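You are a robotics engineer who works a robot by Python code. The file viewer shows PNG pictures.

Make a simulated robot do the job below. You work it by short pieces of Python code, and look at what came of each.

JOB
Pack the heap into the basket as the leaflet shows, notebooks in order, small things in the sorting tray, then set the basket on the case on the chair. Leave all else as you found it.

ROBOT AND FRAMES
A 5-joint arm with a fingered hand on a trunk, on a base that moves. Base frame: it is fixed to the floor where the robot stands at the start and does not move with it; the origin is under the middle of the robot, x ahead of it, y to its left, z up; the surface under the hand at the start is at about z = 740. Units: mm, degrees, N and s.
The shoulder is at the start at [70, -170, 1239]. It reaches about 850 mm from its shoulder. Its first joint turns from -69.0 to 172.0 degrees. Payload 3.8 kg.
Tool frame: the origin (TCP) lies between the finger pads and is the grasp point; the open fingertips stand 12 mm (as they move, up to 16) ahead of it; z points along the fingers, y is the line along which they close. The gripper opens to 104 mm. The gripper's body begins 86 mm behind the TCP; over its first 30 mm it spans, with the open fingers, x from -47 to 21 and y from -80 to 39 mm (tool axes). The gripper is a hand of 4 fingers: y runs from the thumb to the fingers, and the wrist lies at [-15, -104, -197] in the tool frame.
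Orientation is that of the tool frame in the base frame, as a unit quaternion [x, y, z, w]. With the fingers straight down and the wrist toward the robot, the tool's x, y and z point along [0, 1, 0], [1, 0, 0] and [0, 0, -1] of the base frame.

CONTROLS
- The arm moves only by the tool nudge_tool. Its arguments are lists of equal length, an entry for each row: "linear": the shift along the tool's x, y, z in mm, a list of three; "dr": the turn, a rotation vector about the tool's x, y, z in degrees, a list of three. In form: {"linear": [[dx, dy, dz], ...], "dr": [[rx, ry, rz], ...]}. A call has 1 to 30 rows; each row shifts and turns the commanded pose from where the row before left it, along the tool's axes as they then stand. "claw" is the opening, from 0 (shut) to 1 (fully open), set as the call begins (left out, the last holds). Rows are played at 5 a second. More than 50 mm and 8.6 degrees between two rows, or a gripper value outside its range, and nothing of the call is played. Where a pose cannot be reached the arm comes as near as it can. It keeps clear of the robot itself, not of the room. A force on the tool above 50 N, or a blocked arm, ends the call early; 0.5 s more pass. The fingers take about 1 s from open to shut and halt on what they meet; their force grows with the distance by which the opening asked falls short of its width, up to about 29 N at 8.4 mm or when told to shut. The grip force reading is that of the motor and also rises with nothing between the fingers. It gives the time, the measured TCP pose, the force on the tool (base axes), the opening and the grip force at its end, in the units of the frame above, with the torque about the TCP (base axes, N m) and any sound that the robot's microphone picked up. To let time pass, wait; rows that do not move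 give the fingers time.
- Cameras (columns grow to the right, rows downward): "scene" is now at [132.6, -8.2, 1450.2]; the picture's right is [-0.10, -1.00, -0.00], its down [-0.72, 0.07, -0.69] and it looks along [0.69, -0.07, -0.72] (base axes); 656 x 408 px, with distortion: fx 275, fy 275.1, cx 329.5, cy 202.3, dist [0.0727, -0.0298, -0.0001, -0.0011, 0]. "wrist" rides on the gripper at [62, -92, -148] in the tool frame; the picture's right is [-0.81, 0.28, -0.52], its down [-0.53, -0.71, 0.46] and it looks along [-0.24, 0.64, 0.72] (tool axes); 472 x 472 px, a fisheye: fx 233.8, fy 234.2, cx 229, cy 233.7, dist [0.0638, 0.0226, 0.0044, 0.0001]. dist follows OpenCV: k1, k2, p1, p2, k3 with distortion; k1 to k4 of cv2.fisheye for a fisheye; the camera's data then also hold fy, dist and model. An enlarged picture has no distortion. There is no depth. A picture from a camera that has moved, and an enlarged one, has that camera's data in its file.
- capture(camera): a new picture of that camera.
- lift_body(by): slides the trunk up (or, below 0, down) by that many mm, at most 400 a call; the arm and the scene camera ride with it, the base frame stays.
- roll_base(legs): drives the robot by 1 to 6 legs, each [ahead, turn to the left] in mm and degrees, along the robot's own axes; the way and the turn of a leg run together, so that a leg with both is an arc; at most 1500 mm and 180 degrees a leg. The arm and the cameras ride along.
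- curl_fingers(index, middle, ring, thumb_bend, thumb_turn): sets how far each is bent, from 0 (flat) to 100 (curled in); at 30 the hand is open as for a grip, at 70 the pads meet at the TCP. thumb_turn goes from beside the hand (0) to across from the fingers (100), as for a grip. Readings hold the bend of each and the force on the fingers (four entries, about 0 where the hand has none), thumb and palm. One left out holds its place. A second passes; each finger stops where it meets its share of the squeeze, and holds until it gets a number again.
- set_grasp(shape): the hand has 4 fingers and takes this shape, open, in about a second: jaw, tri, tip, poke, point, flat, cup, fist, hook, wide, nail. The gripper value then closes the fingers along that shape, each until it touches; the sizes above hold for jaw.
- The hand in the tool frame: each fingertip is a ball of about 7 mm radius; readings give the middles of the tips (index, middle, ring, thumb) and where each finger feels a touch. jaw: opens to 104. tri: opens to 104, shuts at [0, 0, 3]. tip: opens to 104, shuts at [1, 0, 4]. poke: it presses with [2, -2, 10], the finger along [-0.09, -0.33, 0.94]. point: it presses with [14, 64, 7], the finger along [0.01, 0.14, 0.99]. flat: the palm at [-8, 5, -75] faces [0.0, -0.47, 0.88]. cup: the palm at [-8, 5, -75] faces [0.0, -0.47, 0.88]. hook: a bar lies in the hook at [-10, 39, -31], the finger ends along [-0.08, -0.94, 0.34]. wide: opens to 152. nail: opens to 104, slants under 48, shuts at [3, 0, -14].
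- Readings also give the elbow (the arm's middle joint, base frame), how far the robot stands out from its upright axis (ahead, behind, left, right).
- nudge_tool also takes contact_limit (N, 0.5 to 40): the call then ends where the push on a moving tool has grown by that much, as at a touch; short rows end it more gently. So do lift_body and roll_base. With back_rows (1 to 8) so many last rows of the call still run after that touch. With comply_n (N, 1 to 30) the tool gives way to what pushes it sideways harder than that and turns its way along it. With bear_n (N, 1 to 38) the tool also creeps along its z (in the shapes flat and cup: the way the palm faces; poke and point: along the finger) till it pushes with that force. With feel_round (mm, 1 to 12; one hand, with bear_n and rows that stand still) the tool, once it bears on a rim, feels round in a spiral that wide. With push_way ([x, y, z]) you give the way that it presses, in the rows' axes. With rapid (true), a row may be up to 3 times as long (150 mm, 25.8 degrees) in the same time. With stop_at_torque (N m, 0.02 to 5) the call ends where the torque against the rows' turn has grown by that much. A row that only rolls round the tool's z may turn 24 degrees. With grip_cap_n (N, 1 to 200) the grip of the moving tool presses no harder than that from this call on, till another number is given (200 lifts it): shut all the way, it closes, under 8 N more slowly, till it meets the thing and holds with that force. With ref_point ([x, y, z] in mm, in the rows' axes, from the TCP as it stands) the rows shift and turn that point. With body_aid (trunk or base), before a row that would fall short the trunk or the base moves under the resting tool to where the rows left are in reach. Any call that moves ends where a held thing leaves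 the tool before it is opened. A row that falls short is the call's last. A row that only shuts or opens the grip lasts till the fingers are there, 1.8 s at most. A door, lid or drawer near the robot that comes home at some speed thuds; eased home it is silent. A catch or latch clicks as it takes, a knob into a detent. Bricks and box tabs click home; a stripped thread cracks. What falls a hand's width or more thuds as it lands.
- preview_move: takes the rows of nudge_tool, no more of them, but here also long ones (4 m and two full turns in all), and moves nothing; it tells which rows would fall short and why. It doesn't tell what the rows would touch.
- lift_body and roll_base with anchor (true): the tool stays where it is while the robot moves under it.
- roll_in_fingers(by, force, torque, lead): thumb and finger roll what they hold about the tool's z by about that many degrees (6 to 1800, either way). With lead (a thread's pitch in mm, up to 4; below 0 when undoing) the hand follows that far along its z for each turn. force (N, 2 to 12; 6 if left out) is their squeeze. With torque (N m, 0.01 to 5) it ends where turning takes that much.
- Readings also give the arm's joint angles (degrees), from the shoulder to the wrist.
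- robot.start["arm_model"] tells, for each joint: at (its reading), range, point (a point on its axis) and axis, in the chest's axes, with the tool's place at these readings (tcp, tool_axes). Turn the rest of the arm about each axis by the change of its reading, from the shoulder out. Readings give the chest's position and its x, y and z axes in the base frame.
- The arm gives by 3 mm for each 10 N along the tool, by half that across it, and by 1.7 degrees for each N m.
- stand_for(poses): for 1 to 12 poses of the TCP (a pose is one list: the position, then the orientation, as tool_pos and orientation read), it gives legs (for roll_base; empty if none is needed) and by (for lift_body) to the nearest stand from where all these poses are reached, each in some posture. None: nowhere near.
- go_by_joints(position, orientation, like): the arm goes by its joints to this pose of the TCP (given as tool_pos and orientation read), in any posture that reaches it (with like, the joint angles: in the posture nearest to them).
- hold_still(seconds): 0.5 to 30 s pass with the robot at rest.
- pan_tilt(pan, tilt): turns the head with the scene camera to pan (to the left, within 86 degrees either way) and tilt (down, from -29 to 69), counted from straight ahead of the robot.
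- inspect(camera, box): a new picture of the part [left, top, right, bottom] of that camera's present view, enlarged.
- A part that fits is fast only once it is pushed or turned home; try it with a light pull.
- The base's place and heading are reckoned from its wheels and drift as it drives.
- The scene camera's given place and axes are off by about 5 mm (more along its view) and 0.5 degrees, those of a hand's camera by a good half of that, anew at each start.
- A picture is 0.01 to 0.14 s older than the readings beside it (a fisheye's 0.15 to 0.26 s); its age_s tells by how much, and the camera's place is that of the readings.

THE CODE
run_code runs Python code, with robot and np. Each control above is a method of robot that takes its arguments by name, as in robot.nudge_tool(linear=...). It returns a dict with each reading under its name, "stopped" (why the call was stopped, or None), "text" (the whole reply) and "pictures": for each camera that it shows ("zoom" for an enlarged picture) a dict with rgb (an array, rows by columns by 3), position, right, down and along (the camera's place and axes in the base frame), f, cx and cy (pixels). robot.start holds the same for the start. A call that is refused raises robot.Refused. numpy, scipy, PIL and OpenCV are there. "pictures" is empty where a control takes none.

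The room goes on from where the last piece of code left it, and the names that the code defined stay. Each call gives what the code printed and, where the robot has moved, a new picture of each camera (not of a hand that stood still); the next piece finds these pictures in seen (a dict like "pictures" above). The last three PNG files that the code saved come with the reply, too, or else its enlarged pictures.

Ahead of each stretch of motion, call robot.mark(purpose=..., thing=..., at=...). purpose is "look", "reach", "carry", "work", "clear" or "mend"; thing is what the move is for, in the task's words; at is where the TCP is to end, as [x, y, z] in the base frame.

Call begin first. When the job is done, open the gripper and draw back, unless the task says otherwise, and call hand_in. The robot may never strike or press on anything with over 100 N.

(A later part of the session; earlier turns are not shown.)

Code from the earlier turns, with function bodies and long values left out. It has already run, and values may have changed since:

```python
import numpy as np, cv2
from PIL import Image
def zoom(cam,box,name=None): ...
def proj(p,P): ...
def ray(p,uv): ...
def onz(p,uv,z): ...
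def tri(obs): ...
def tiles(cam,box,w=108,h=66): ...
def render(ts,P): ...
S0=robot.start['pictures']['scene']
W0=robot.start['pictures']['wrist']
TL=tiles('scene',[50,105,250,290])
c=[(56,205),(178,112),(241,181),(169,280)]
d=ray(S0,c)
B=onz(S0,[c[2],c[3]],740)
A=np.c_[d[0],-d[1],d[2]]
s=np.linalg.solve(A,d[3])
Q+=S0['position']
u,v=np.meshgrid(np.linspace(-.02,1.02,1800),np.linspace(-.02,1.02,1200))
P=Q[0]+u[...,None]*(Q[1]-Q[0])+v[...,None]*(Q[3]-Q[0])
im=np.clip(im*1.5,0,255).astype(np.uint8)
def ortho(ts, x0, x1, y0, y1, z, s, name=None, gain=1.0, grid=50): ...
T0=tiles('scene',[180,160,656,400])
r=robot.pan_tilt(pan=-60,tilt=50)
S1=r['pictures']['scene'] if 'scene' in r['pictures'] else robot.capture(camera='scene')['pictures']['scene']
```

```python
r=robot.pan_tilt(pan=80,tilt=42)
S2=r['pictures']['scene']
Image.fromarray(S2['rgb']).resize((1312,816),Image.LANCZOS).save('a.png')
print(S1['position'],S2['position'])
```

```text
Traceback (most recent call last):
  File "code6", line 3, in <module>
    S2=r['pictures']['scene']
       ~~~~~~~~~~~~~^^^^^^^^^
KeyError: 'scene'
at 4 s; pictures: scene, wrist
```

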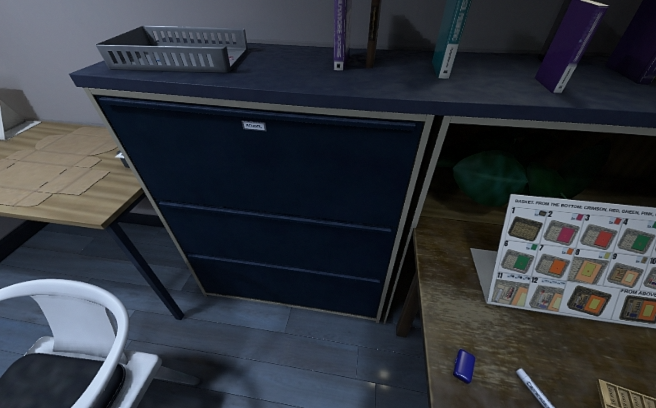

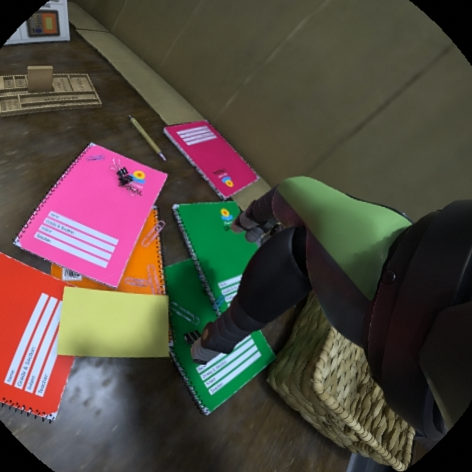

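```python
S2=seen['scene']
from scipy.spatial.transform import Rotation as Rot
from scipy.optimize import least_squares
AM=robot.start['arm_model']
JI=[0,1,3,5,6]
Q0=np.array(AM['at'])[JI];JP=np.array(AM['point'])[JI];JA=np.array(AM['axis'])[JI];JA/=np.linalg.norm(JA,axis=1,keepdims=True)
JR=np.array(AM['range'])[JI]
TCP0=np.array(AM['tcp']);RT0=np.array(AM['tool_axes']).T
RT0=Rot.from_matrix(RT0).as_matrix()
def rod(a,t):
    K=np.array([[0,-a[2],a[1]],[a[2],0,-a[0]],[-a[1],a[0],0]]);return np.eye(3)+np.sin(t)*K+(1-np.cos(t))*K@K
def fk(q,pts=False):
    R=np.eye(3);t=np.zeros(3);P=[]
    for i in range(5):
        P.append(R@JP[i]+t)
        Ri=rod(JA[i],np.radians(q[i]-Q0[i]));ti=JP[i]-Ri@JP[i]
        t=R@ti+t;R=R@Ri
    if pts: return R@TCP0+t,R@RT0,np.array(P)
    return R@TCP0+t,R@RT0
for lin,dr in [([0,0,100],[0,0,0]),([0,0,-100],[0,0,0]),([0,0,30],[0,0,0]),([0,200,0],[0,0,0]),([0,50,0],[0,0,0]),([200,0,0],[0,0,0]),([0,0,0],[0,0,30]),([0,0,0],[0,0,-30]),([0,0,0],[0,0,90]),([0,0,0],[0,0,-90])]:
    r=robot.preview_move(linear=[lin],dr=[dr]);print(lin,dr,r['text'])
print(r.keys())
```

```text
[0, 0, 100] [0, 0, 0] would fall short: row 1 (row 1: the arm can't take that pose from this posture; short by 98.0 mm and 0.0 degrees; the last pose is in reach with the trunk moved by -100.0 mm; with body_aid the robot looks for a place from which the rows are in reach)
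fingertips at the last pose, as now bent (base frame): [[551.0, -336.0, 801.0], [552.0, -353.0, 800.0], [552.0, -370.0, 804.0], [434.0, -342.0, 802.0]]
[0, 0, -100] [0, 0, 0] would fall short: row 1 (row 1: the arm can't take that pose from this posture; short by 99.0 mm and 0.0 degrees; the last pose is in reach with the trunk moved by 100.0 mm; with body_aid the robot looks for a place from which the rows are in reach)
fingertips at the last pose, as now bent (base frame): [[551.0, -336.0, 1001.0], [552.0, -353.0, 1000.0], [552.0, -370.0, 1004.0], [434.0, -342.0, 1002.0]]
[0, 0, 30] [0, 0, 0] would fall short: row 1 (row 1: the arm can't take that pose from this posture; short by 28.0 mm and 0.0 degrees; no clear posture reaches the last pose from here; it does with the tool turned by [-21.0, -21.0, 0.0] degrees about the base axes; with body_aid the robot looks for a place from which the rows are in reach)
fingertips at the last pose, as now bent (base frame): [[551.0, -336.0, 871.0], [552.0, -353.0, 870.0], [552.0, -370.0, 874.0], [434.0, -342.0, 872.0]]
[0, 200, 0] [0, 0, 0] would fall short: row 1 (row 1: the arm can't take that pose from this posture; short by 189.0 mm and 0.0 degrees; no clear posture reaches the last pose from here; it does with the base 200.0 mm ahead and 0.0 to the left; it does with the tool turned by [-21.0, -21.0, 0.0] degrees about the base axes; with body_aid the robot looks for a place from which the rows are in reach)
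fingertips at the last pose, as now bent (base frame): [[751.0, -336.0, 901.0], [752.0, -353.0, 900.0], [752.0, -370.0, 904.0], [634.0, -342.0, 902.0]]
[0, 50, 0] [0, 0, 0] would fall short: row 1 (row 1: the arm can't take that pose from this posture; short by 39.0 mm and 0.0 degrees; no clear posture reaches the last pose from here; with body_aid the robot looks for a place from which the rows are in reach)
fingertips at the last pose, as now bent (base frame): [[601.0, -336.0, 901.0], [602.0, -353.0, 900.0], [602.0, -370.0, 904.0], [484.0, -342.0, 902.0]]
[200, 0, 0] [0, 0, 0] would fall short: row 1 (row 1: the arm can't take that pose from this posture; short by 180.0 mm and 0.0 degrees; no clear posture reaches the last pose from here; with body_aid the robot looks for a place from which the rows are in reach)
fingertips at the last pose, as now bent (base frame): [[551.0, -136.0, 901.0], [552.0, -153.0, 900.0], [552.0, -170.0, 904.0], [434.0, -142.0, 902.0]]
[0, 0, 0] [0, 0, 30] would fall short: row 1 (row 1: the arm can't take that pose from this posture; short by 1.0 mm and 28.0 degrees; the last pose is in reach with the trunk moved by 200.0 mm; with body_aid the robot looks for a place from which the rows are in reach)
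fingertips at the last pose, as now bent (base frame): [[546.0, -366.0, 901.0], [538.0, -381.0, 900.0], [530.0, -396.0, 904.0], [442.0, -313.0, 902.0]]
[0, 0, 0] [0, 0, -30] would fall short: row 1 (row 1: the arm can't take that pose from this posture; short by 1.0 mm and 28.0 degrees; no clear posture reaches the last pose from here; with body_aid the robot looks for a place from which the rows are in reach)
fingertips at the last pose, as now bent (base frame): [[540.0, -308.0, 901.0], [549.0, -322.0, 900.0], [558.0, -337.0, 904.0], [442.0, -372.0, 902.0]]
[0, 0, 0] [0, 0, 90] would fall short: row 1 (row 1: the arm can't take that pose from this posture; short by 1.0 mm and 89.0 degrees; no clear posture reaches the last pose from here; with body_aid the robot looks for a place from which the rows are in reach)
fingertips at the last pose, as now bent (base frame): [[499.0, -400.0, 901.0], [482.0, -401.0, 900.0], [465.0, -401.0, 904.0], [493.0, -283.0, 902.0]]
[0, 0, 0] [0, 0, -90] would fall short: row 1 (row 1: the arm can't take that pose from this posture; short by 1.0 mm and 89.0 degrees; no clear posture reaches the last pose from here; with body_aid the robot looks for a place from which the rows are in reach)
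fingertips at the last pose, as now bent (base frame): [[487.0, -284.0, 901.0], [504.0, -283.0, 900.0], [521.0, -283.0, 904.0], [493.0, -401.0, 902.0]]
dict_keys(['stopped', 'text', 'would fall short', 'fingertips at the last pose, as now bent (base frame)', 'pictures'])
at 4 s; pictures: scene, wrist
```

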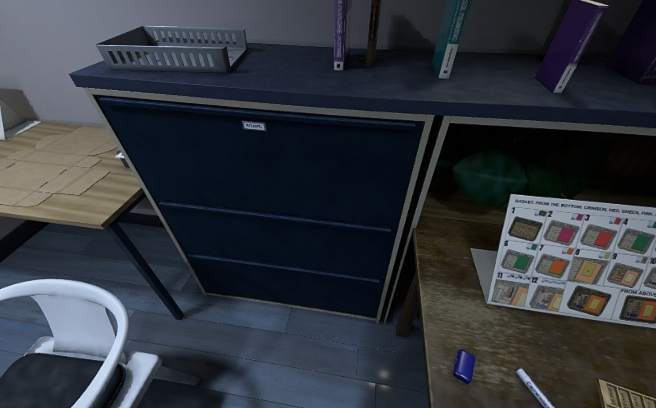

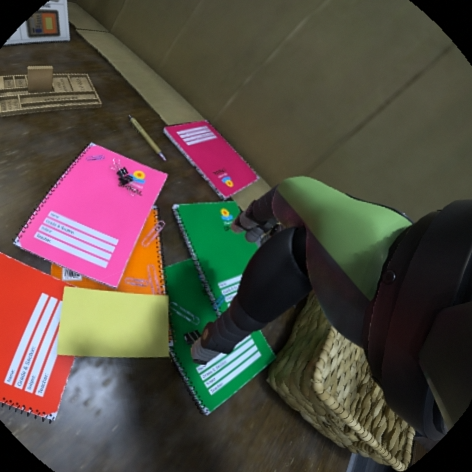

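```python
def Rdown(psi):
    # tool y (thumb->fingers) at azimuth psi, z down
    y=np.array([np.cos(np.radians(psi)),np.sin(np.radians(psi)),0]);z=np.array([0,0,-1.]);return np.c_[np.cross(y,z),y,z]
print(Rdown(0),fk(Q0))
# analytic sampling: for q1,q2 grid, need axis a in the arm plane
def fkv(Q):
    Q=np.atleast_2d(Q);N=len(Q);R=np.tile(np.eye(3),(N,1,1));t=np.zeros((N,3));P=[]
    for i in range(5):
        P.append(R@JP[i]+t)
        Ri=Rot.from_rotvec(np.radians(Q[:,i]-Q0[i])[:,None]*JA[i]).as_matrix();ti=JP[i]-Ri@JP[i]
        t=np.einsum('nij,nj->ni',R,ti)+t;R=R@Ri
    return R@TCP0+t,R@RT0,np.stack(P,1)
def wrap(a): return (a+180)%360-180
def family(Rt,n2=120,n4=60):
    # all joint sets with tool rotation Rt (chest axes)
    a=Rt@RT0.T@JA[4];out=[]
    for q2 in np.linspace(JR[1,0],JR[1,1],n2):
        n=rod(JA[1],np.radians(q2-Q0[1]))@JA[2]
        k=JA[0];npar=k*(k@n);nper=n-npar;nx=np.cross(k,n)
        A=a@nper;B=a@nx;C=-(a@npar)+JA[4]@JA[2];h=np.hypot(A,B)
        if h<1e-9 or abs(C)>h: continue
        for s in (1,-1):
            q1=wrap(Q0[0]+np.degrees(np.arctan2(B,A)+s*np.arccos(C/h)))
            if not JR[0,0]<=q1<=JR[0,1]: continue
            R12=rod(JA[0],np.radians(q1-Q0[0]))@rod(JA[1],np.radians(q2-Q0[1]))
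            al=R12.T@a;t=np.degrees(np.arctan2(np.cross(JA[4],al)@JA[2],JA[4]@al))
            R3=R12@rod(JA[2],np.radians(t));M=R3.T@Rt@RT0.T
            q7=wrap(Q0[4]+np.degrees(Rot.from_matrix(M).as_rotvec()@JA[4]))
            if abs(q7)>172: continue
            for q4 in np.linspace(JR[2,0],JR[2,1],n4):
                q6=wrap(Q0[3]+t-(q4-Q0[2]))
                if abs(q6)<=115: out.append([q1,q2,q4,q6,q7])
    return np.array(out).reshape(-1,5)
try:
    import matplotlib; matplotlib.use('Agg'); import matplotlib.pyplot as plt; print('mpl')
except Exception as e: print(e)
```

```text
[[-0.  1.  0.]
 [ 1.  0.  0.]
 [ 0.  0. -1.]] (array([ 492.8, -341.9, -334.9]), array([[-0.,  1., -0.],
       [ 1.,  0., -0.],
       [-0., -0., -1.]]))
No module named 'matplotlib'
at 4 s; pictures: none, as the robot has not moved
```

```python
def plotfam(Rs,names,fn,ncol=4):
    ims=[]
    for Rt,nm in zip(Rs,names):
        Q=family(Rt,250,80);im=np.full((450,450,3),255,np.uint8)
        f=lambda x,y:(int(225-y/4.4-30),int(300-x/3.3)) if False else (int(190-y/4),int(260-x/4))
        for g in range(-1000,1001,200):
            cv2.line(im,f(g,-1100),f(g,1100),(220,220,220));cv2.line(im,f(-1100,g),f(1100,g),(220,220,220))
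        cv2.circle(im,f(0,0),68,(0,0,0))
        if len(Q):
            p,R,P=fkv(Q)
            ok=(p[:,2]<-100)&(p[:,2]>-760)
            for i in np.argsort(-p[:,2]):
                if not ok[i]: continue
                c=cv2.applyColorMap(np.uint8([[np.clip((-p[i,2]-100)/660*255,0,255)]]),cv2.COLORMAP_JET)[0,0][::-1]
                cv2.circle(im,f(p[i,0],p[i,1]),1,tuple(int(x) for x in c),-1)
        cv2.putText(im,nm,(5,15),0,0.5,(0,0,0));ims.append(im)
    while len(ims)%ncol: ims.append(ims[0]*0)
    Image.fromarray(np.vstack([np.hstack(ims[i:i+ncol]) for i in range(0,len(ims),ncol)])).save(fn)
ps=[-90,-60,-40,-20,-5,10,25,40,60,90,120,150]
plotfam([Rdown(p) for p in ps],[str(p) for p in ps],'a.png')
```

```text
at 4 s; pictures: a.png
```

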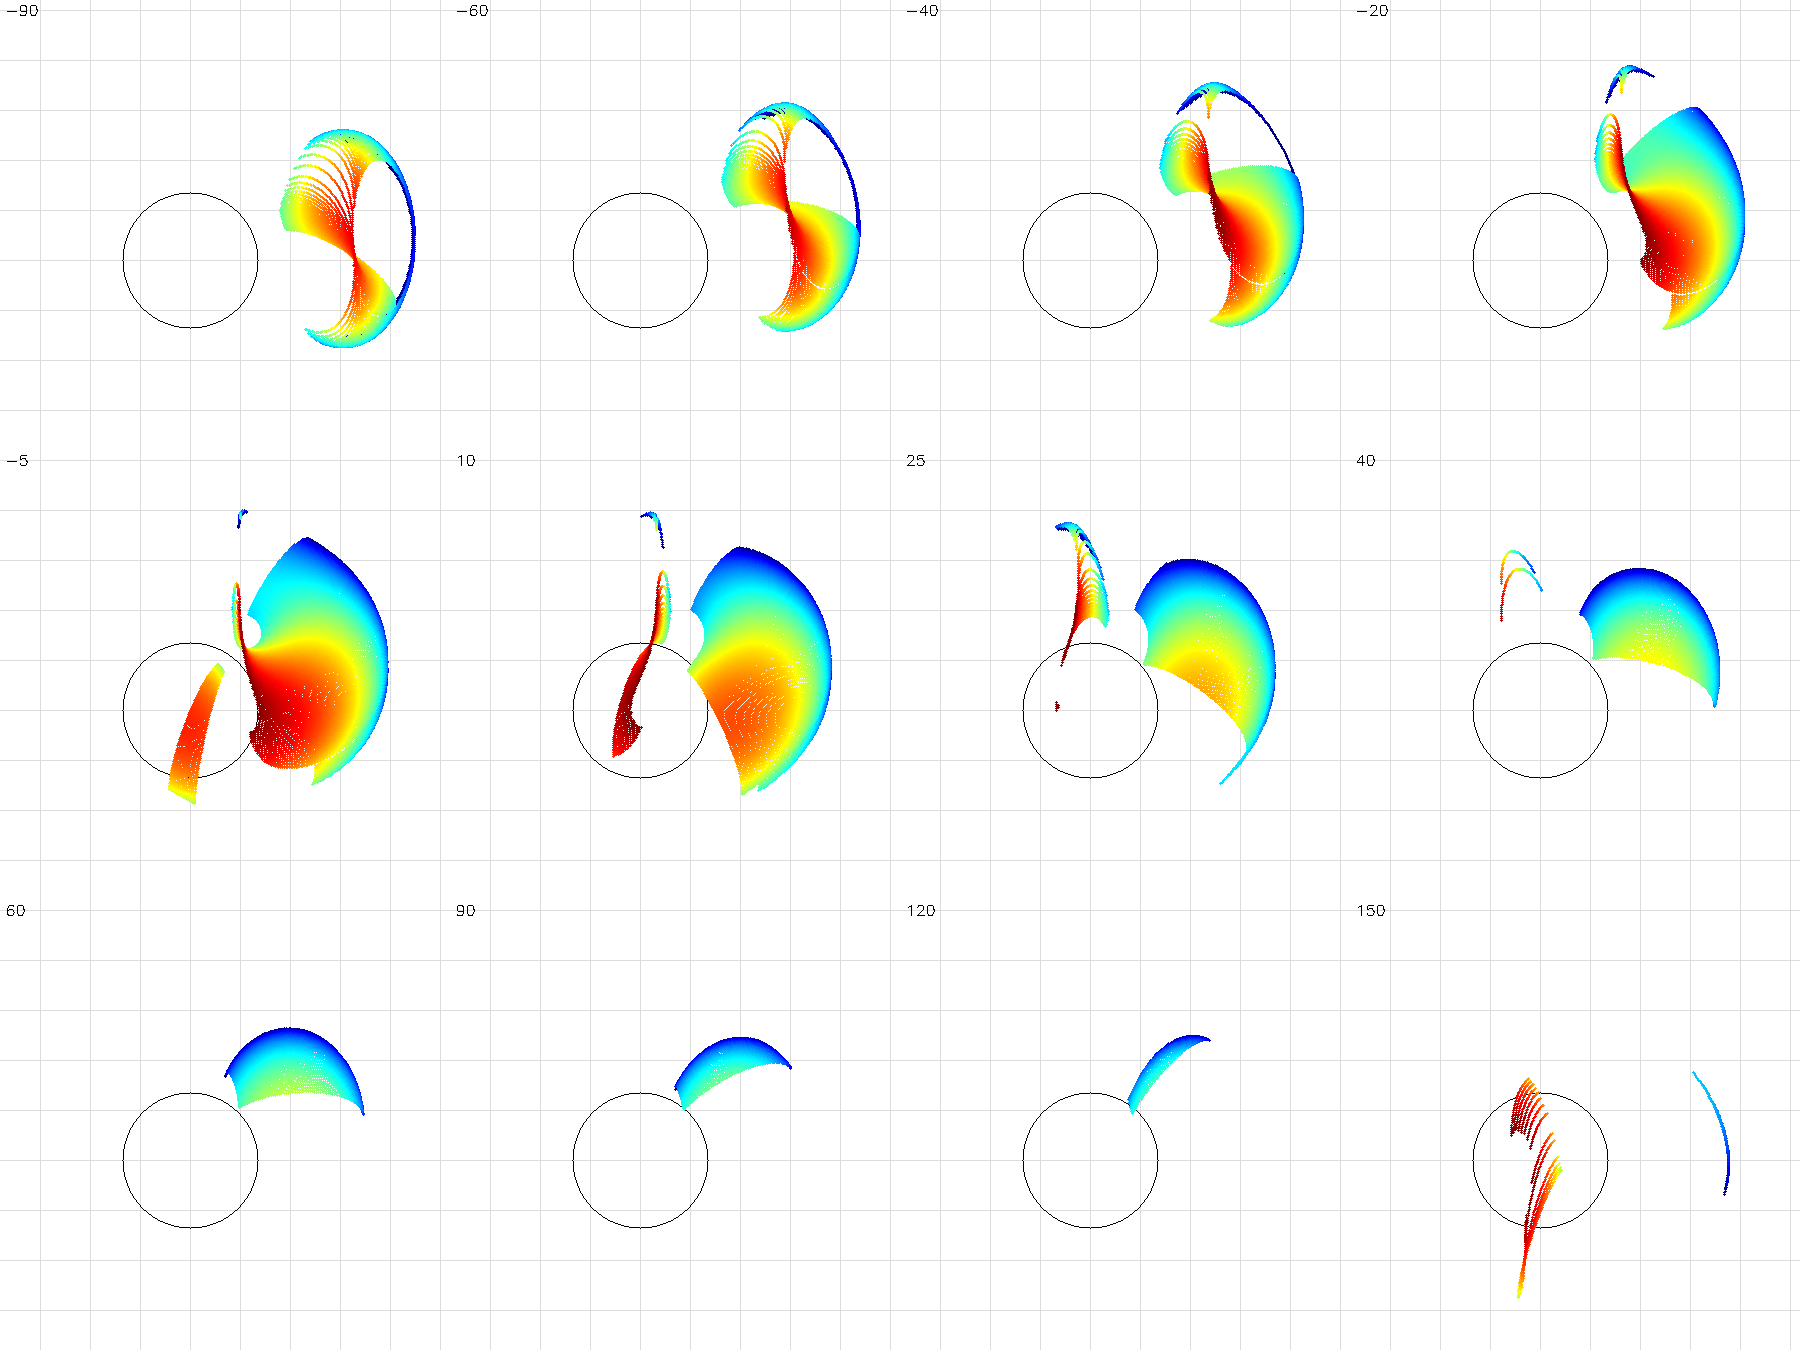

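```python
import time
def cap(cam='scene'): return robot.capture(camera=cam)['pictures'][cam]
def show(p,name,k=2,gain=1.0):
    im=(255*np.clip(p['rgb']/255.*gain,0,1)**0.8).astype(np.uint8)
    Image.fromarray(im).resize((int(im.shape[1]*k),int(im.shape[0]*k)),Image.LANCZOS).save(name)
robot.mark(purpose='look',thing='desk edge and floor',at=[493.6,-342.2,904.4])
robot.pan_tilt(pan=86,tilt=69);S3=cap();show(S3,'a.png',2,1.5)
print(S3['position'])
ortho([S2,S3],-1200,700,-300,1700,0,0.5,'b.png',2,grid=100);
```

```text
[  54.    56.7 1422.1]
at 6 s; pictures: scene, wrist, a.png, b.png
```

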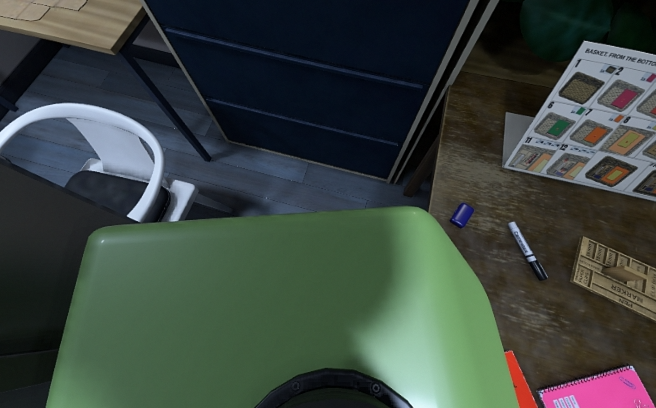

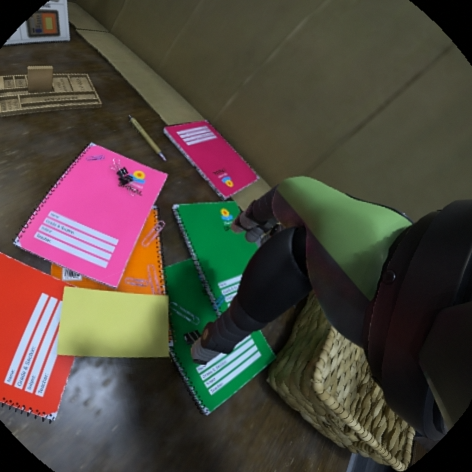

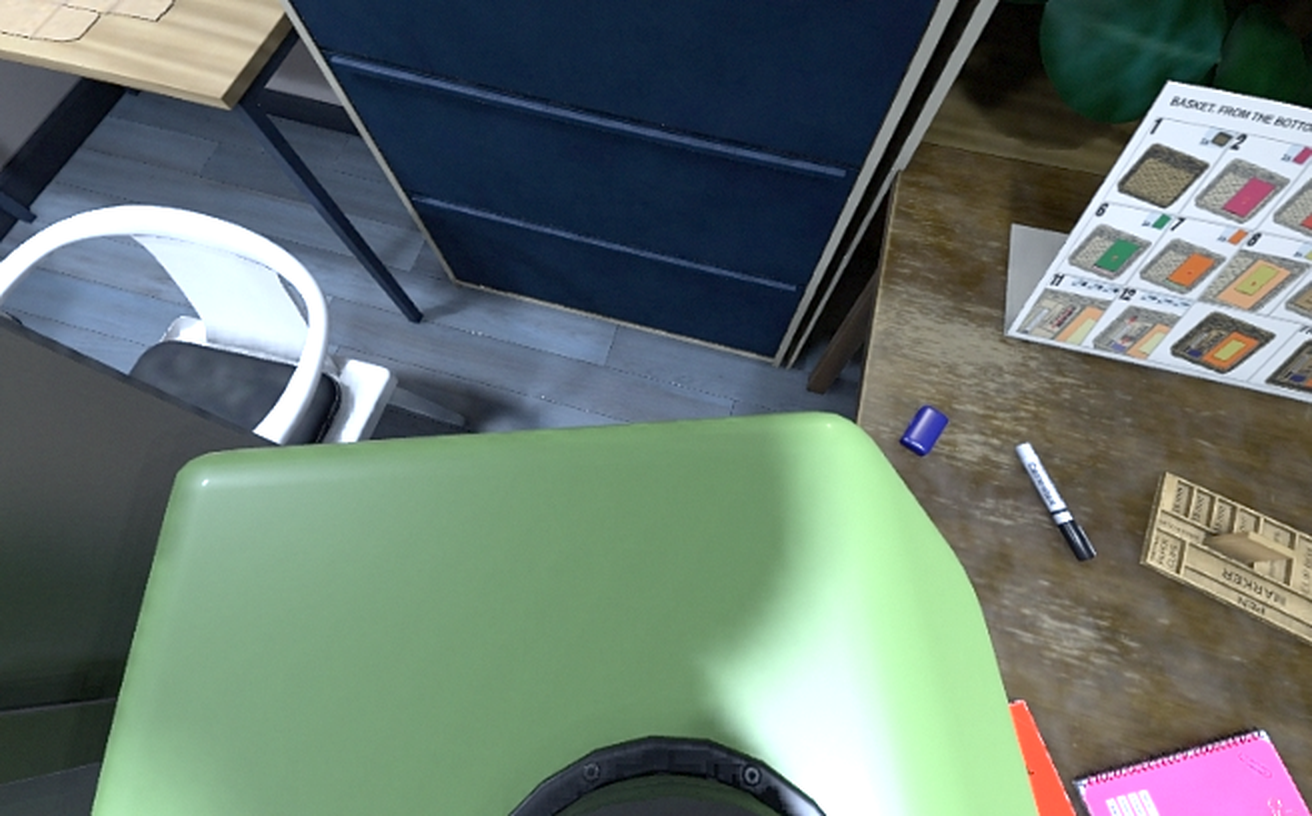

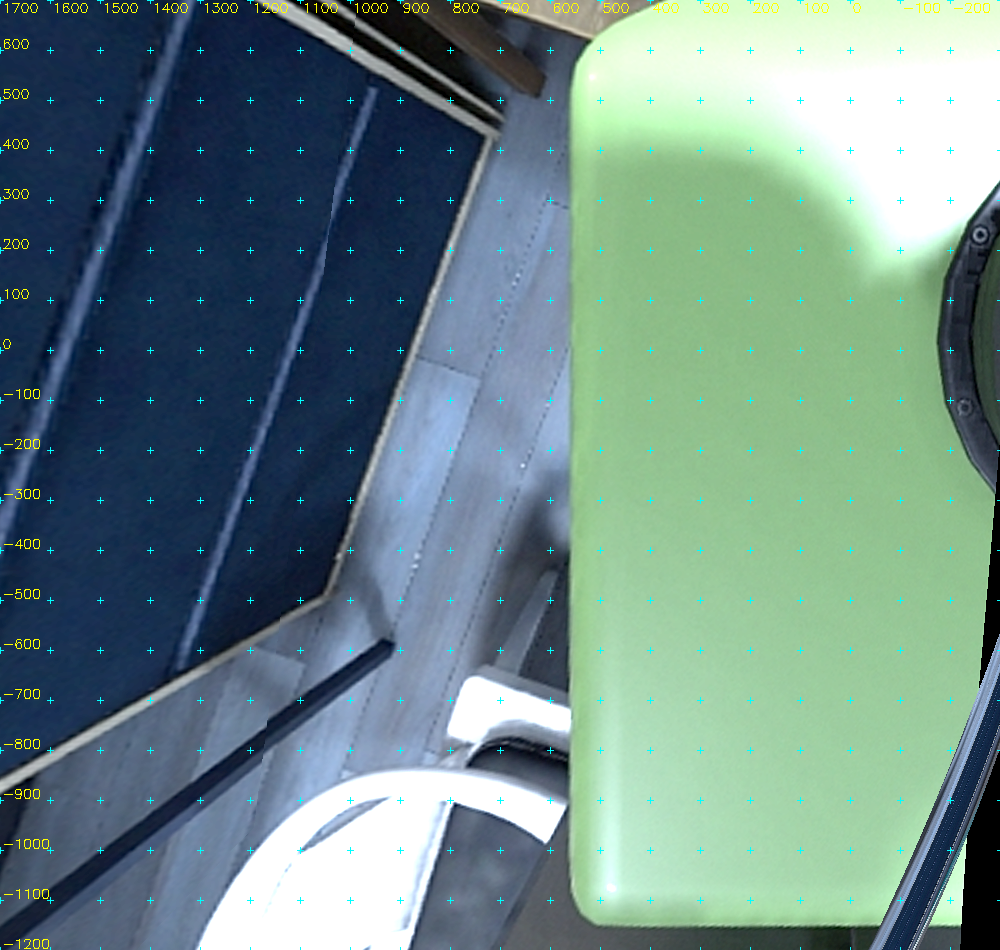

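```python
E=np.vstack([onz(S3,[[448,88],[430,205]],740),onz(S0,[[33,321],[265,390]],740),onz(S2,[[415,232],[430,400]],740)])
print(E)
k=np.polyfit(E[:,1],E[:,0],1);ang=-np.degrees(np.arctan(k[0]));print(k,ang)
DA=-19.0
RD=rod([0,0,1],np.radians(DA))  # desk->base
toD=lambda P:np.array(P)@RD
frD=lambda P:np.array(P)@RD.T
print(toD(E))
print('cab',toD(onz(S2,[[205,294],[380,321]],0)),'leg',toD(onz(S2,[[403,336],[180,319]],0)))
print('leaflet',toD(Q))
print('chair foot',toD(onz(S2,[[197,378]],0)),'seat',toD(onz(S2,[[157,357],[130,405]],430)))
print('other table',toD(onz(S1,[[626,252]],0)),toD(onz(S1,[[434,34],[655,112]],740)))
zoomS=[t for t in T0]
ortho(T0,350,900,-900,-400,860,2,'a.png',1.2)
show(W0,'b.png',3)
Image.fromarray(S1['rgb'][90:220,220:350]).resize((1040,1040),Image.LANCZOS).save('c.png')
```

```text
[[465.1 673.3 740. ]
 [335.6 294.5 740. ]
 [481.  688.1 740. ]
 [275.2 115.7 740. ]
 [468.7 666.9 740. ]
 [305.3 213.  740. ]]
[  0.4 231.9] -19.51041223219134
[[220.6 788.1 740. ]
 [221.4 387.7 740. ]
 [230.8 807.2 740. ]
 [222.6 199.  740. ]
 [226.  783.2 740. ]
 [219.3 300.8 740. ]]
cab [[-796.8  820.8    0. ]
 [ 193.1  814.1    0. ]] leg [[ 309.2  756.8    0. ]
 [-854.4  669.     0. ]]
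leaflet [[404.3 709.  999.7]
 [830.5 705.8 997.9]
 [826.1 553.6 738.2]
 [400.  556.7 740. ]]
chair foot [[-626.3  430.     0. ]] seat [[-594.7  371.8  430. ]
 [-592.   239.8  430. ]]
other table [[ -377.7 -1871.9     0. ]] [[ 1182.3 -1866.8   740. ]
 [    8.9 -1832.2   740. ]]
at 6 s; pictures: a.png, b.png, c.png
```

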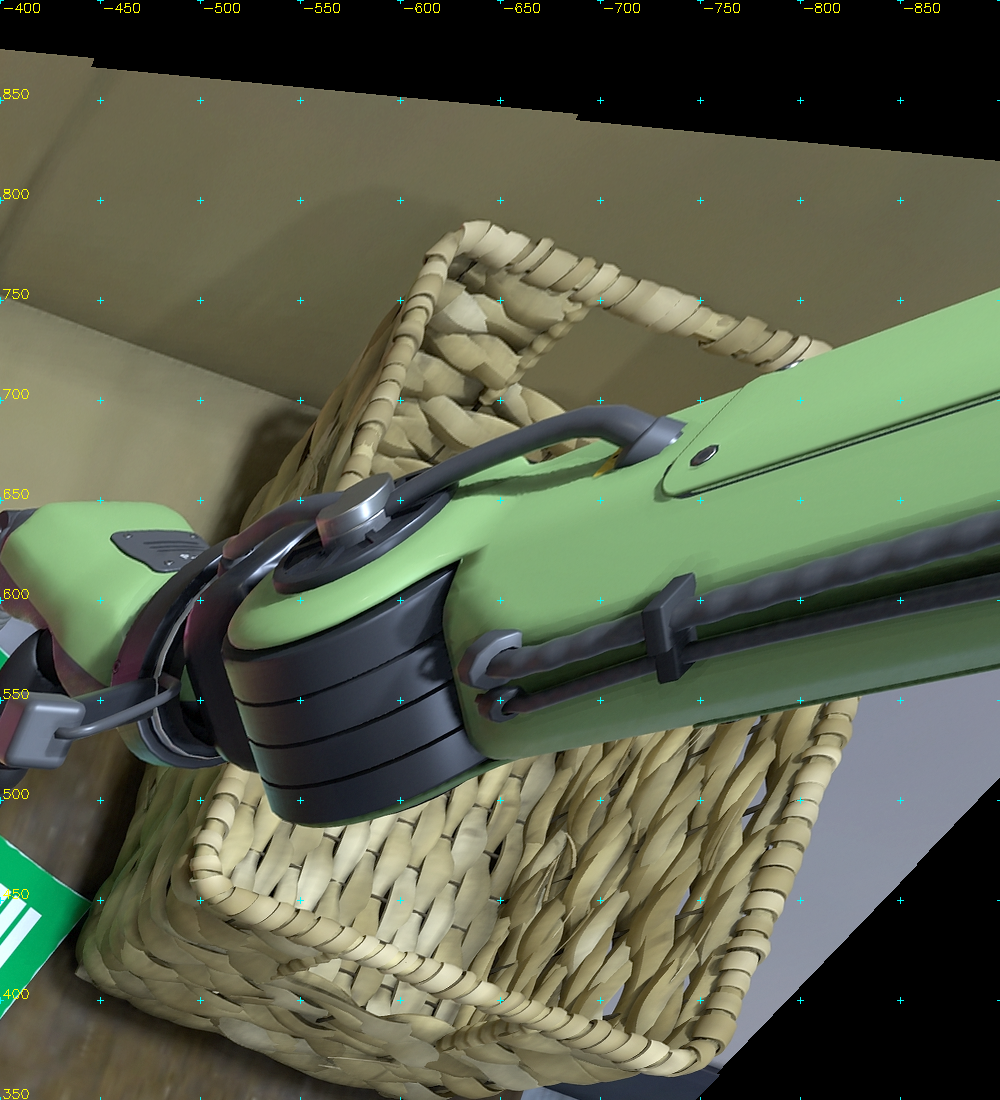

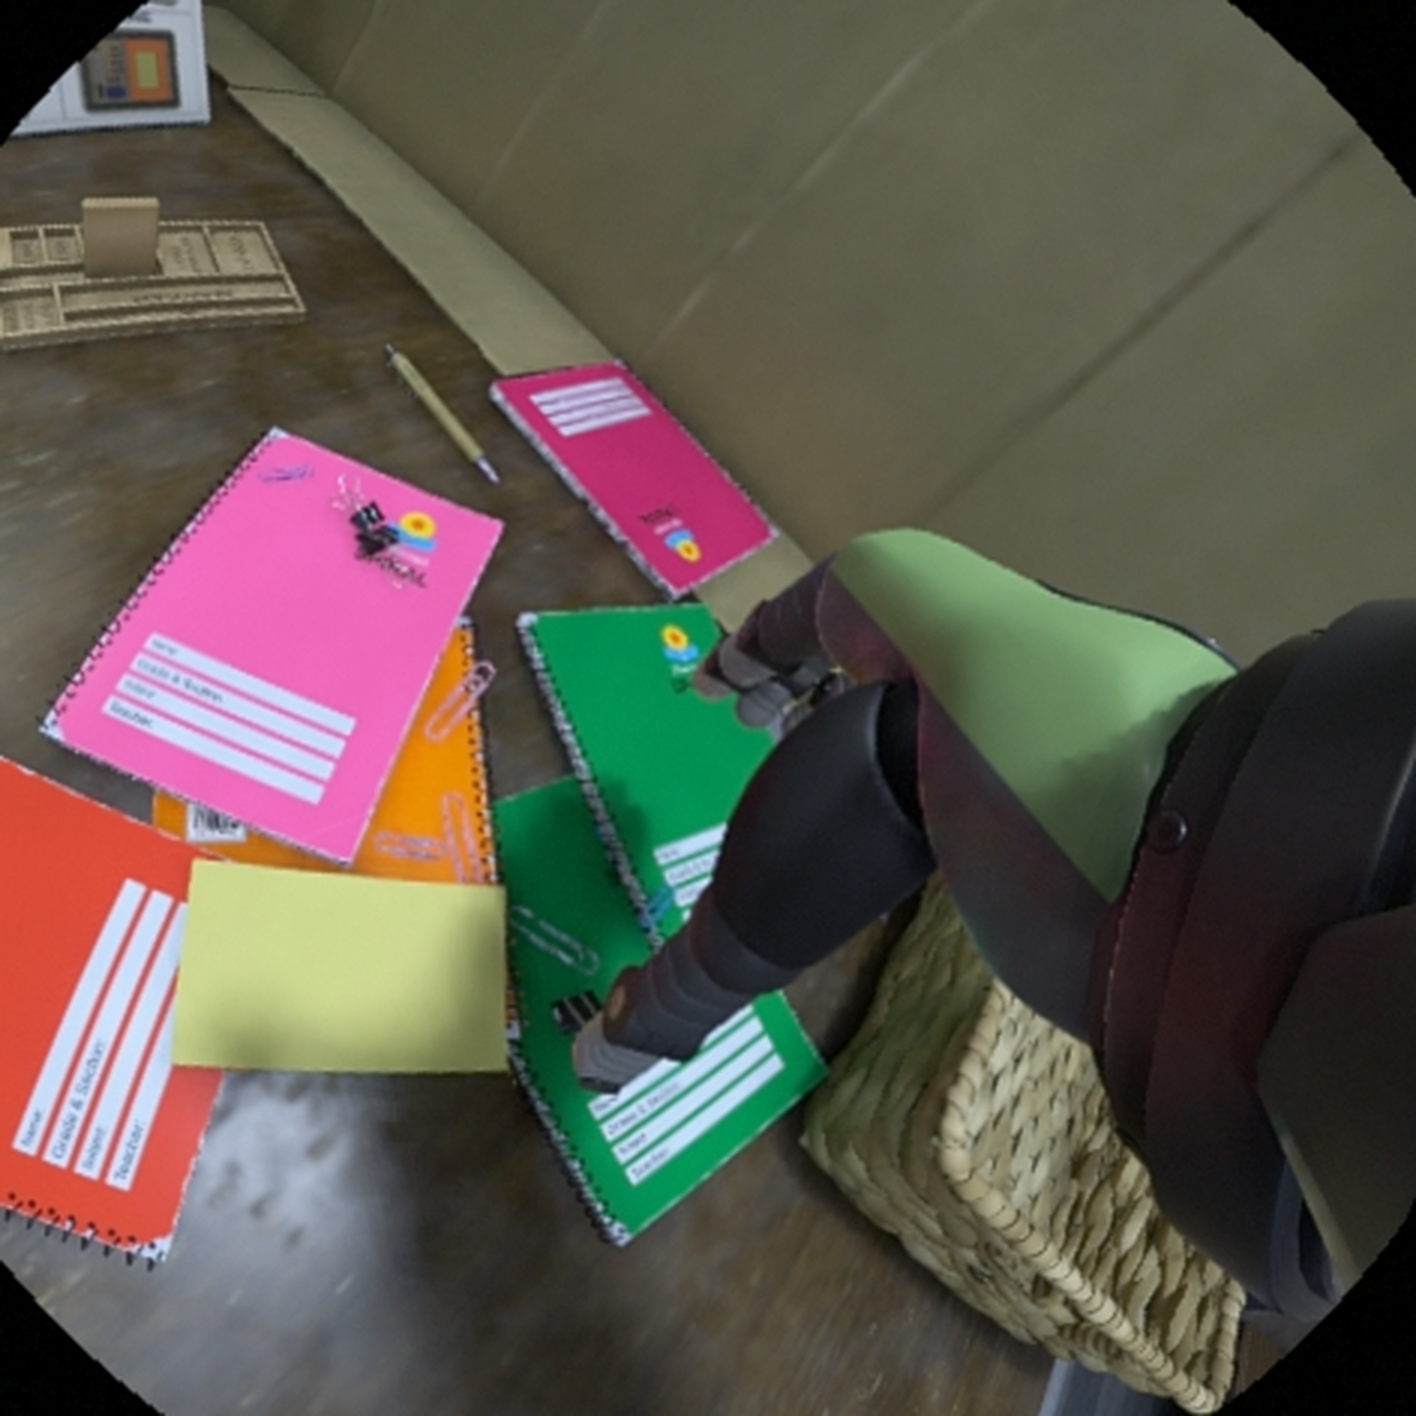

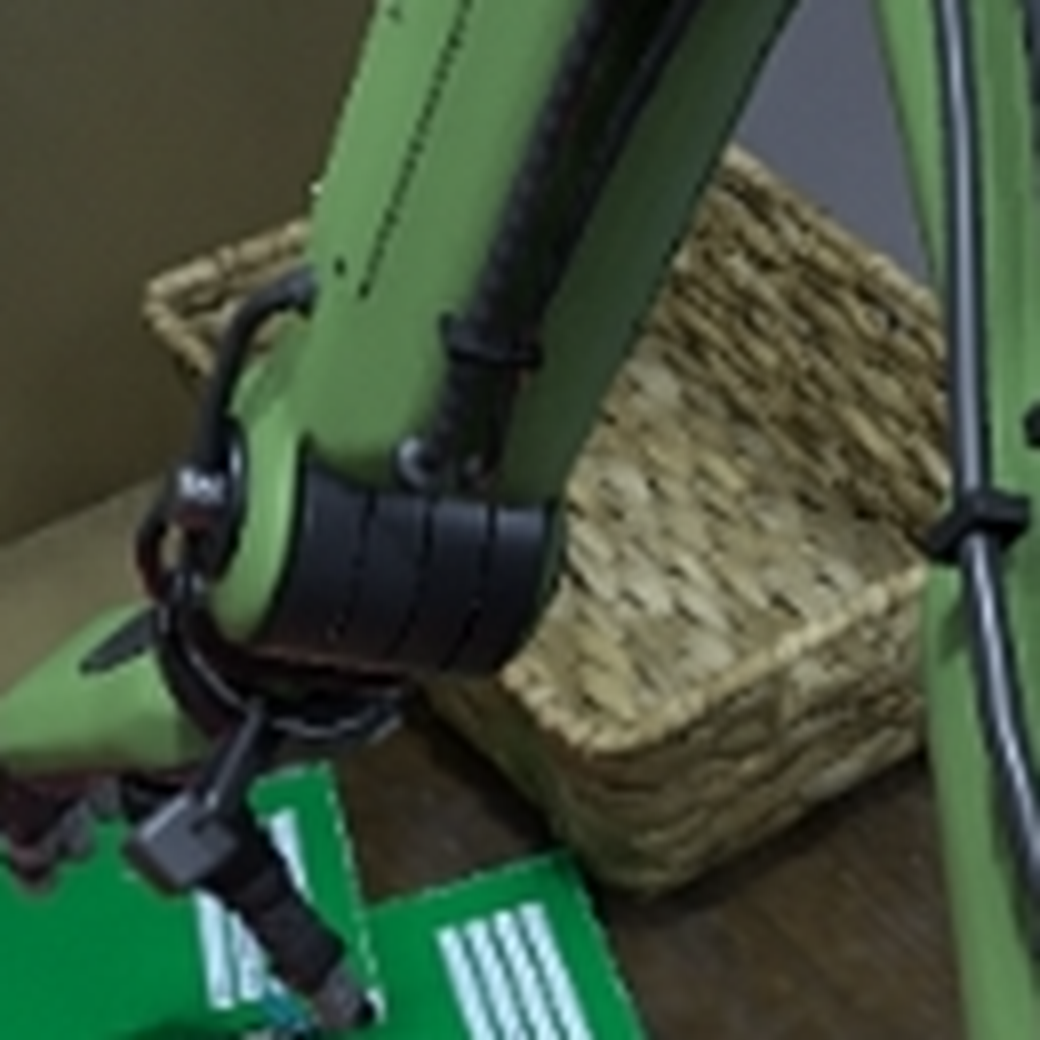

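```python
def vray(p,P): return (p,proj(p,P)[0])
def o2p(px,py,x1,y1,s,z): return [x1-py/s,y1-px/s,z]
for nm,o,w in [('rim NL',o2p(208,885,900,-400,2,860),(958,1185)),('rim NR',o2p(700,1055,900,-400,2,860),(1215,1400)),
   ('pink NL',o2p(300,1205,950,0,2.5,750),(50,727)),('pink FL',o2p(222,684,950,0,2.5,750),(278,429)),('pink FR',o2p(594,599,950,0,2.5,750),(503,521)),('pink NR',o2p(669,1133,950,0,2.5,750),(349,858)),
   ('pad FL',o2p(533,1216,950,0,2.5,750),(192,858)),('pad NL',o2p(617,1392,950,0,2.5,750),(174,1064)),('pad FR',o2p(832,1068,950,0,2.5,750),(502,886)),('pad NR',o2p(910,1245,950,0,2.5,750),(505,1070)),
   ('gB R',o2p(1316,1106,950,0,2.5,750),(828,1070)),('gB N',o2p(1095,1392,950,0,2.5,750),(628,1238)),('gA L',o2p(675,722,950,0,2.5,750),(520,613)),
   ('crim NL',o2p(385,304,950,0,2.5,750),(497,382)),('crim NR',o2p(862,497,950,0,2.5,750),(682,594)),('crim FR',o2p(996,171,950,0,2.5,750),(776,533)),
   ('red NR',o2p(686,1551,950,0,2.5,750),(165,1255)),('pen tip',o2p(508,519,950,0,2.5,750),(496,482))]:
    X,res=tri([vray(S0,o),(W0,(np.array(w)+0.5)/3-0.5)]);print(nm,X,toD(X),np.round(res,1))
```

```text
rim NL [ 435.4 -470.7  898. ] [ 564.9 -303.3  898. ] [1.3 1.3]
rim NR [ 365.7 -730.6  874.5] [ 583.6 -571.7  874.5] [0.9 0.9]
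pink NL [ 471.9 -122.6  737.3] [486.1  37.7 737.3] [2.1 2.1]
pink FL [678.9 -89.1 744.2] [670.9 136.7 744.2] [1.6 1.6]
pink FR [ 699.6 -233.3  761.3] [737.5   7.2 761.3] [1.1 1.1]
pink NR [ 491.  -265.6  757.2] [550.7 -91.3 757.2] [2. 2.]
pad FL [ 457.5 -212.2  757.1] [501.7 -51.7 757.1] [2.8 2.8]
pad NL [ 388.8 -246.9  755.6] [ 448.1 -106.9  755.6] [3.1 3.1]
pad FR [ 512.5 -327.3  764. ] [ 591.1 -142.6  764. ] [2.6 2.6]
pad NR [ 441.5 -356.9  769.4] [ 533.6 -193.7  769.4] [3.2 3.2]
gB R [ 495.  -509.3  774.9] [ 633.9 -320.4  774.9] [1.2 1.2]
gB N [ 394.8 -443.5  745.6] [ 517.7 -290.8  745.6] [2.5 2.5]
gA L [ 663.6 -271.5  744.1] [715.8 -40.7 744.1] [1.6 1.6]
crim NL [ 840.1 -156.5  738.5] [845.3 125.5 738.5] [0.3 0.3]
crim NR [ 771.3 -355.9  727.8] [845.1 -85.4 727.8] [0.5 0.5]
crim FR [ 895.9 -405.7  736.3] [979.2 -91.9 736.3] [0.3 0.3]
red NR [ 327.7 -275.5  752.2] [ 399.5 -153.8  752.2] [2.3 2.3]
pen tip [ 757.1 -207.8  731.5] [783.5  50.  731.5] [1.1 1.1]
at 6 s; pictures: none, as the robot has not moved
```

```python
def family(Rt,n2=120,n4=60):
    a=Rt@RT0.T@JA[4];out=[];q4=np.linspace(JR[2,0],JR[2,1],n4)
    for q2 in np.linspace(JR[1,0],JR[1,1],n2):
        R2=rod(JA[1],np.radians(q2-Q0[1]));n=R2@JA[2]
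        k=JA[0];npar=k*(k@n);nper=n-npar;nx=np.cross(k,n)
        A=a@nper;B=a@nx;C=-(a@npar)+JA[4]@JA[2];h=np.hypot(A,B)
        if h<1e-9 or abs(C)>h: continue
        for s in (1,-1):
            q1=wrap(Q0[0]+np.degrees(np.arctan2(B,A)+s*np.arccos(C/h)))
            if not JR[0,0]<=q1<=JR[0,1]: continue
            R12=rod(JA[0],np.radians(q1-Q0[0]))@R2
            al=R12.T@a;t=np.degrees(np.arctan2(np.cross(JA[4],al)@JA[2],JA[4]@al))
            R3=R12@rod(JA[2],np.radians(t));M=R3.T@Rt@RT0.T
            q7=wrap(Q0[4]+np.degrees(Rot.from_matrix(M).as_rotvec()@JA[4]))
            if abs(q7)>172: continue
            q6=wrap(Q0[3]+t-(q4-Q0[2]));m=abs(q6)<=115;n_=m.sum()
            out.append(np.c_[np.full(n_,q1),np.full(n_,q2),q4[m],q6[m],np.full(n_,q7)])
    return np.vstack(out) if out else np.zeros((0,5))
t0=time.time()
TAB=[]
for psi in np.arange(-130.5,160,1.5):
    Qs=family(Rdown(psi),170,72)
    if len(Qs)==0: continue
    p,R,P=fkv(Qs)
    mg=np.minimum(Qs-JR[:,0],JR[:,1]-Qs).min(1)
    ok=(mg>4)&(p[:,2]<-170)&(p[:,2]>-660)&(P[:,2,2]-p[:,2]>130)
    TAB.append(np.c_[np.full(ok.sum(),psi),p[ok],Qs[ok],mg[ok]])
TAB=np.vstack(TAB);print(TAB.shape,time.time()-t0)
dist=np.hypot(TAB[:,1],TAB[:,2]);az=np.degrees(np.arctan2(TAB[:,2],TAB[:,1]));df=az-TAB[:,0]
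ims=[]
for sel,nm in [(TAB[:,5]>=60,'q2>60'),(TAB[:,5]<60,'q2<60')]:
    im=np.full((500,1000,3),255,np.uint8)
    s=sel&(az>-100)&(az<0)
    o=np.where(s)[0];o=o[np.argsort(az[o])]
    col=cv2.applyColorMap(np.uint8(np.clip(-az[o]/100*255,0,255))[:,None],cv2.COLORMAP_JET)[:,0,::-1]
    X=np.clip(((df[o]+200)*3).astype(int),0,998);Y=np.clip((500-(dist[o]-200)*0.7).astype(int),0,498)
    for dx in (0,1):
        for dy in (0,1): im[Y+dy,X+dx]=col
    for g in range(-180,130,30): cv2.line(im,((g+200)*3,0),((g+200)*3,500),(150,150,150));cv2.putText(im,str(g),((g+200)*3,495),0,0.4,(0,0,0))
    for g in range(300,900,100): cv2.line(im,(0,int(500-(g-200)*.7)),(1000,int(500-(g-200)*.7)),(150,150,150));cv2.putText(im,str(g),(0,int(500-(g-200)*.7)),0,0.4,(0,0,0))
    cv2.putText(im,nm,(800,20),0,0.6,(0,0,0));ims.append(im)
Image.fromarray(np.vstack(ims)).save('a.png')
```

```text
(561861, 10) 31.53356432914734
at 6 s; pictures: a.png
```

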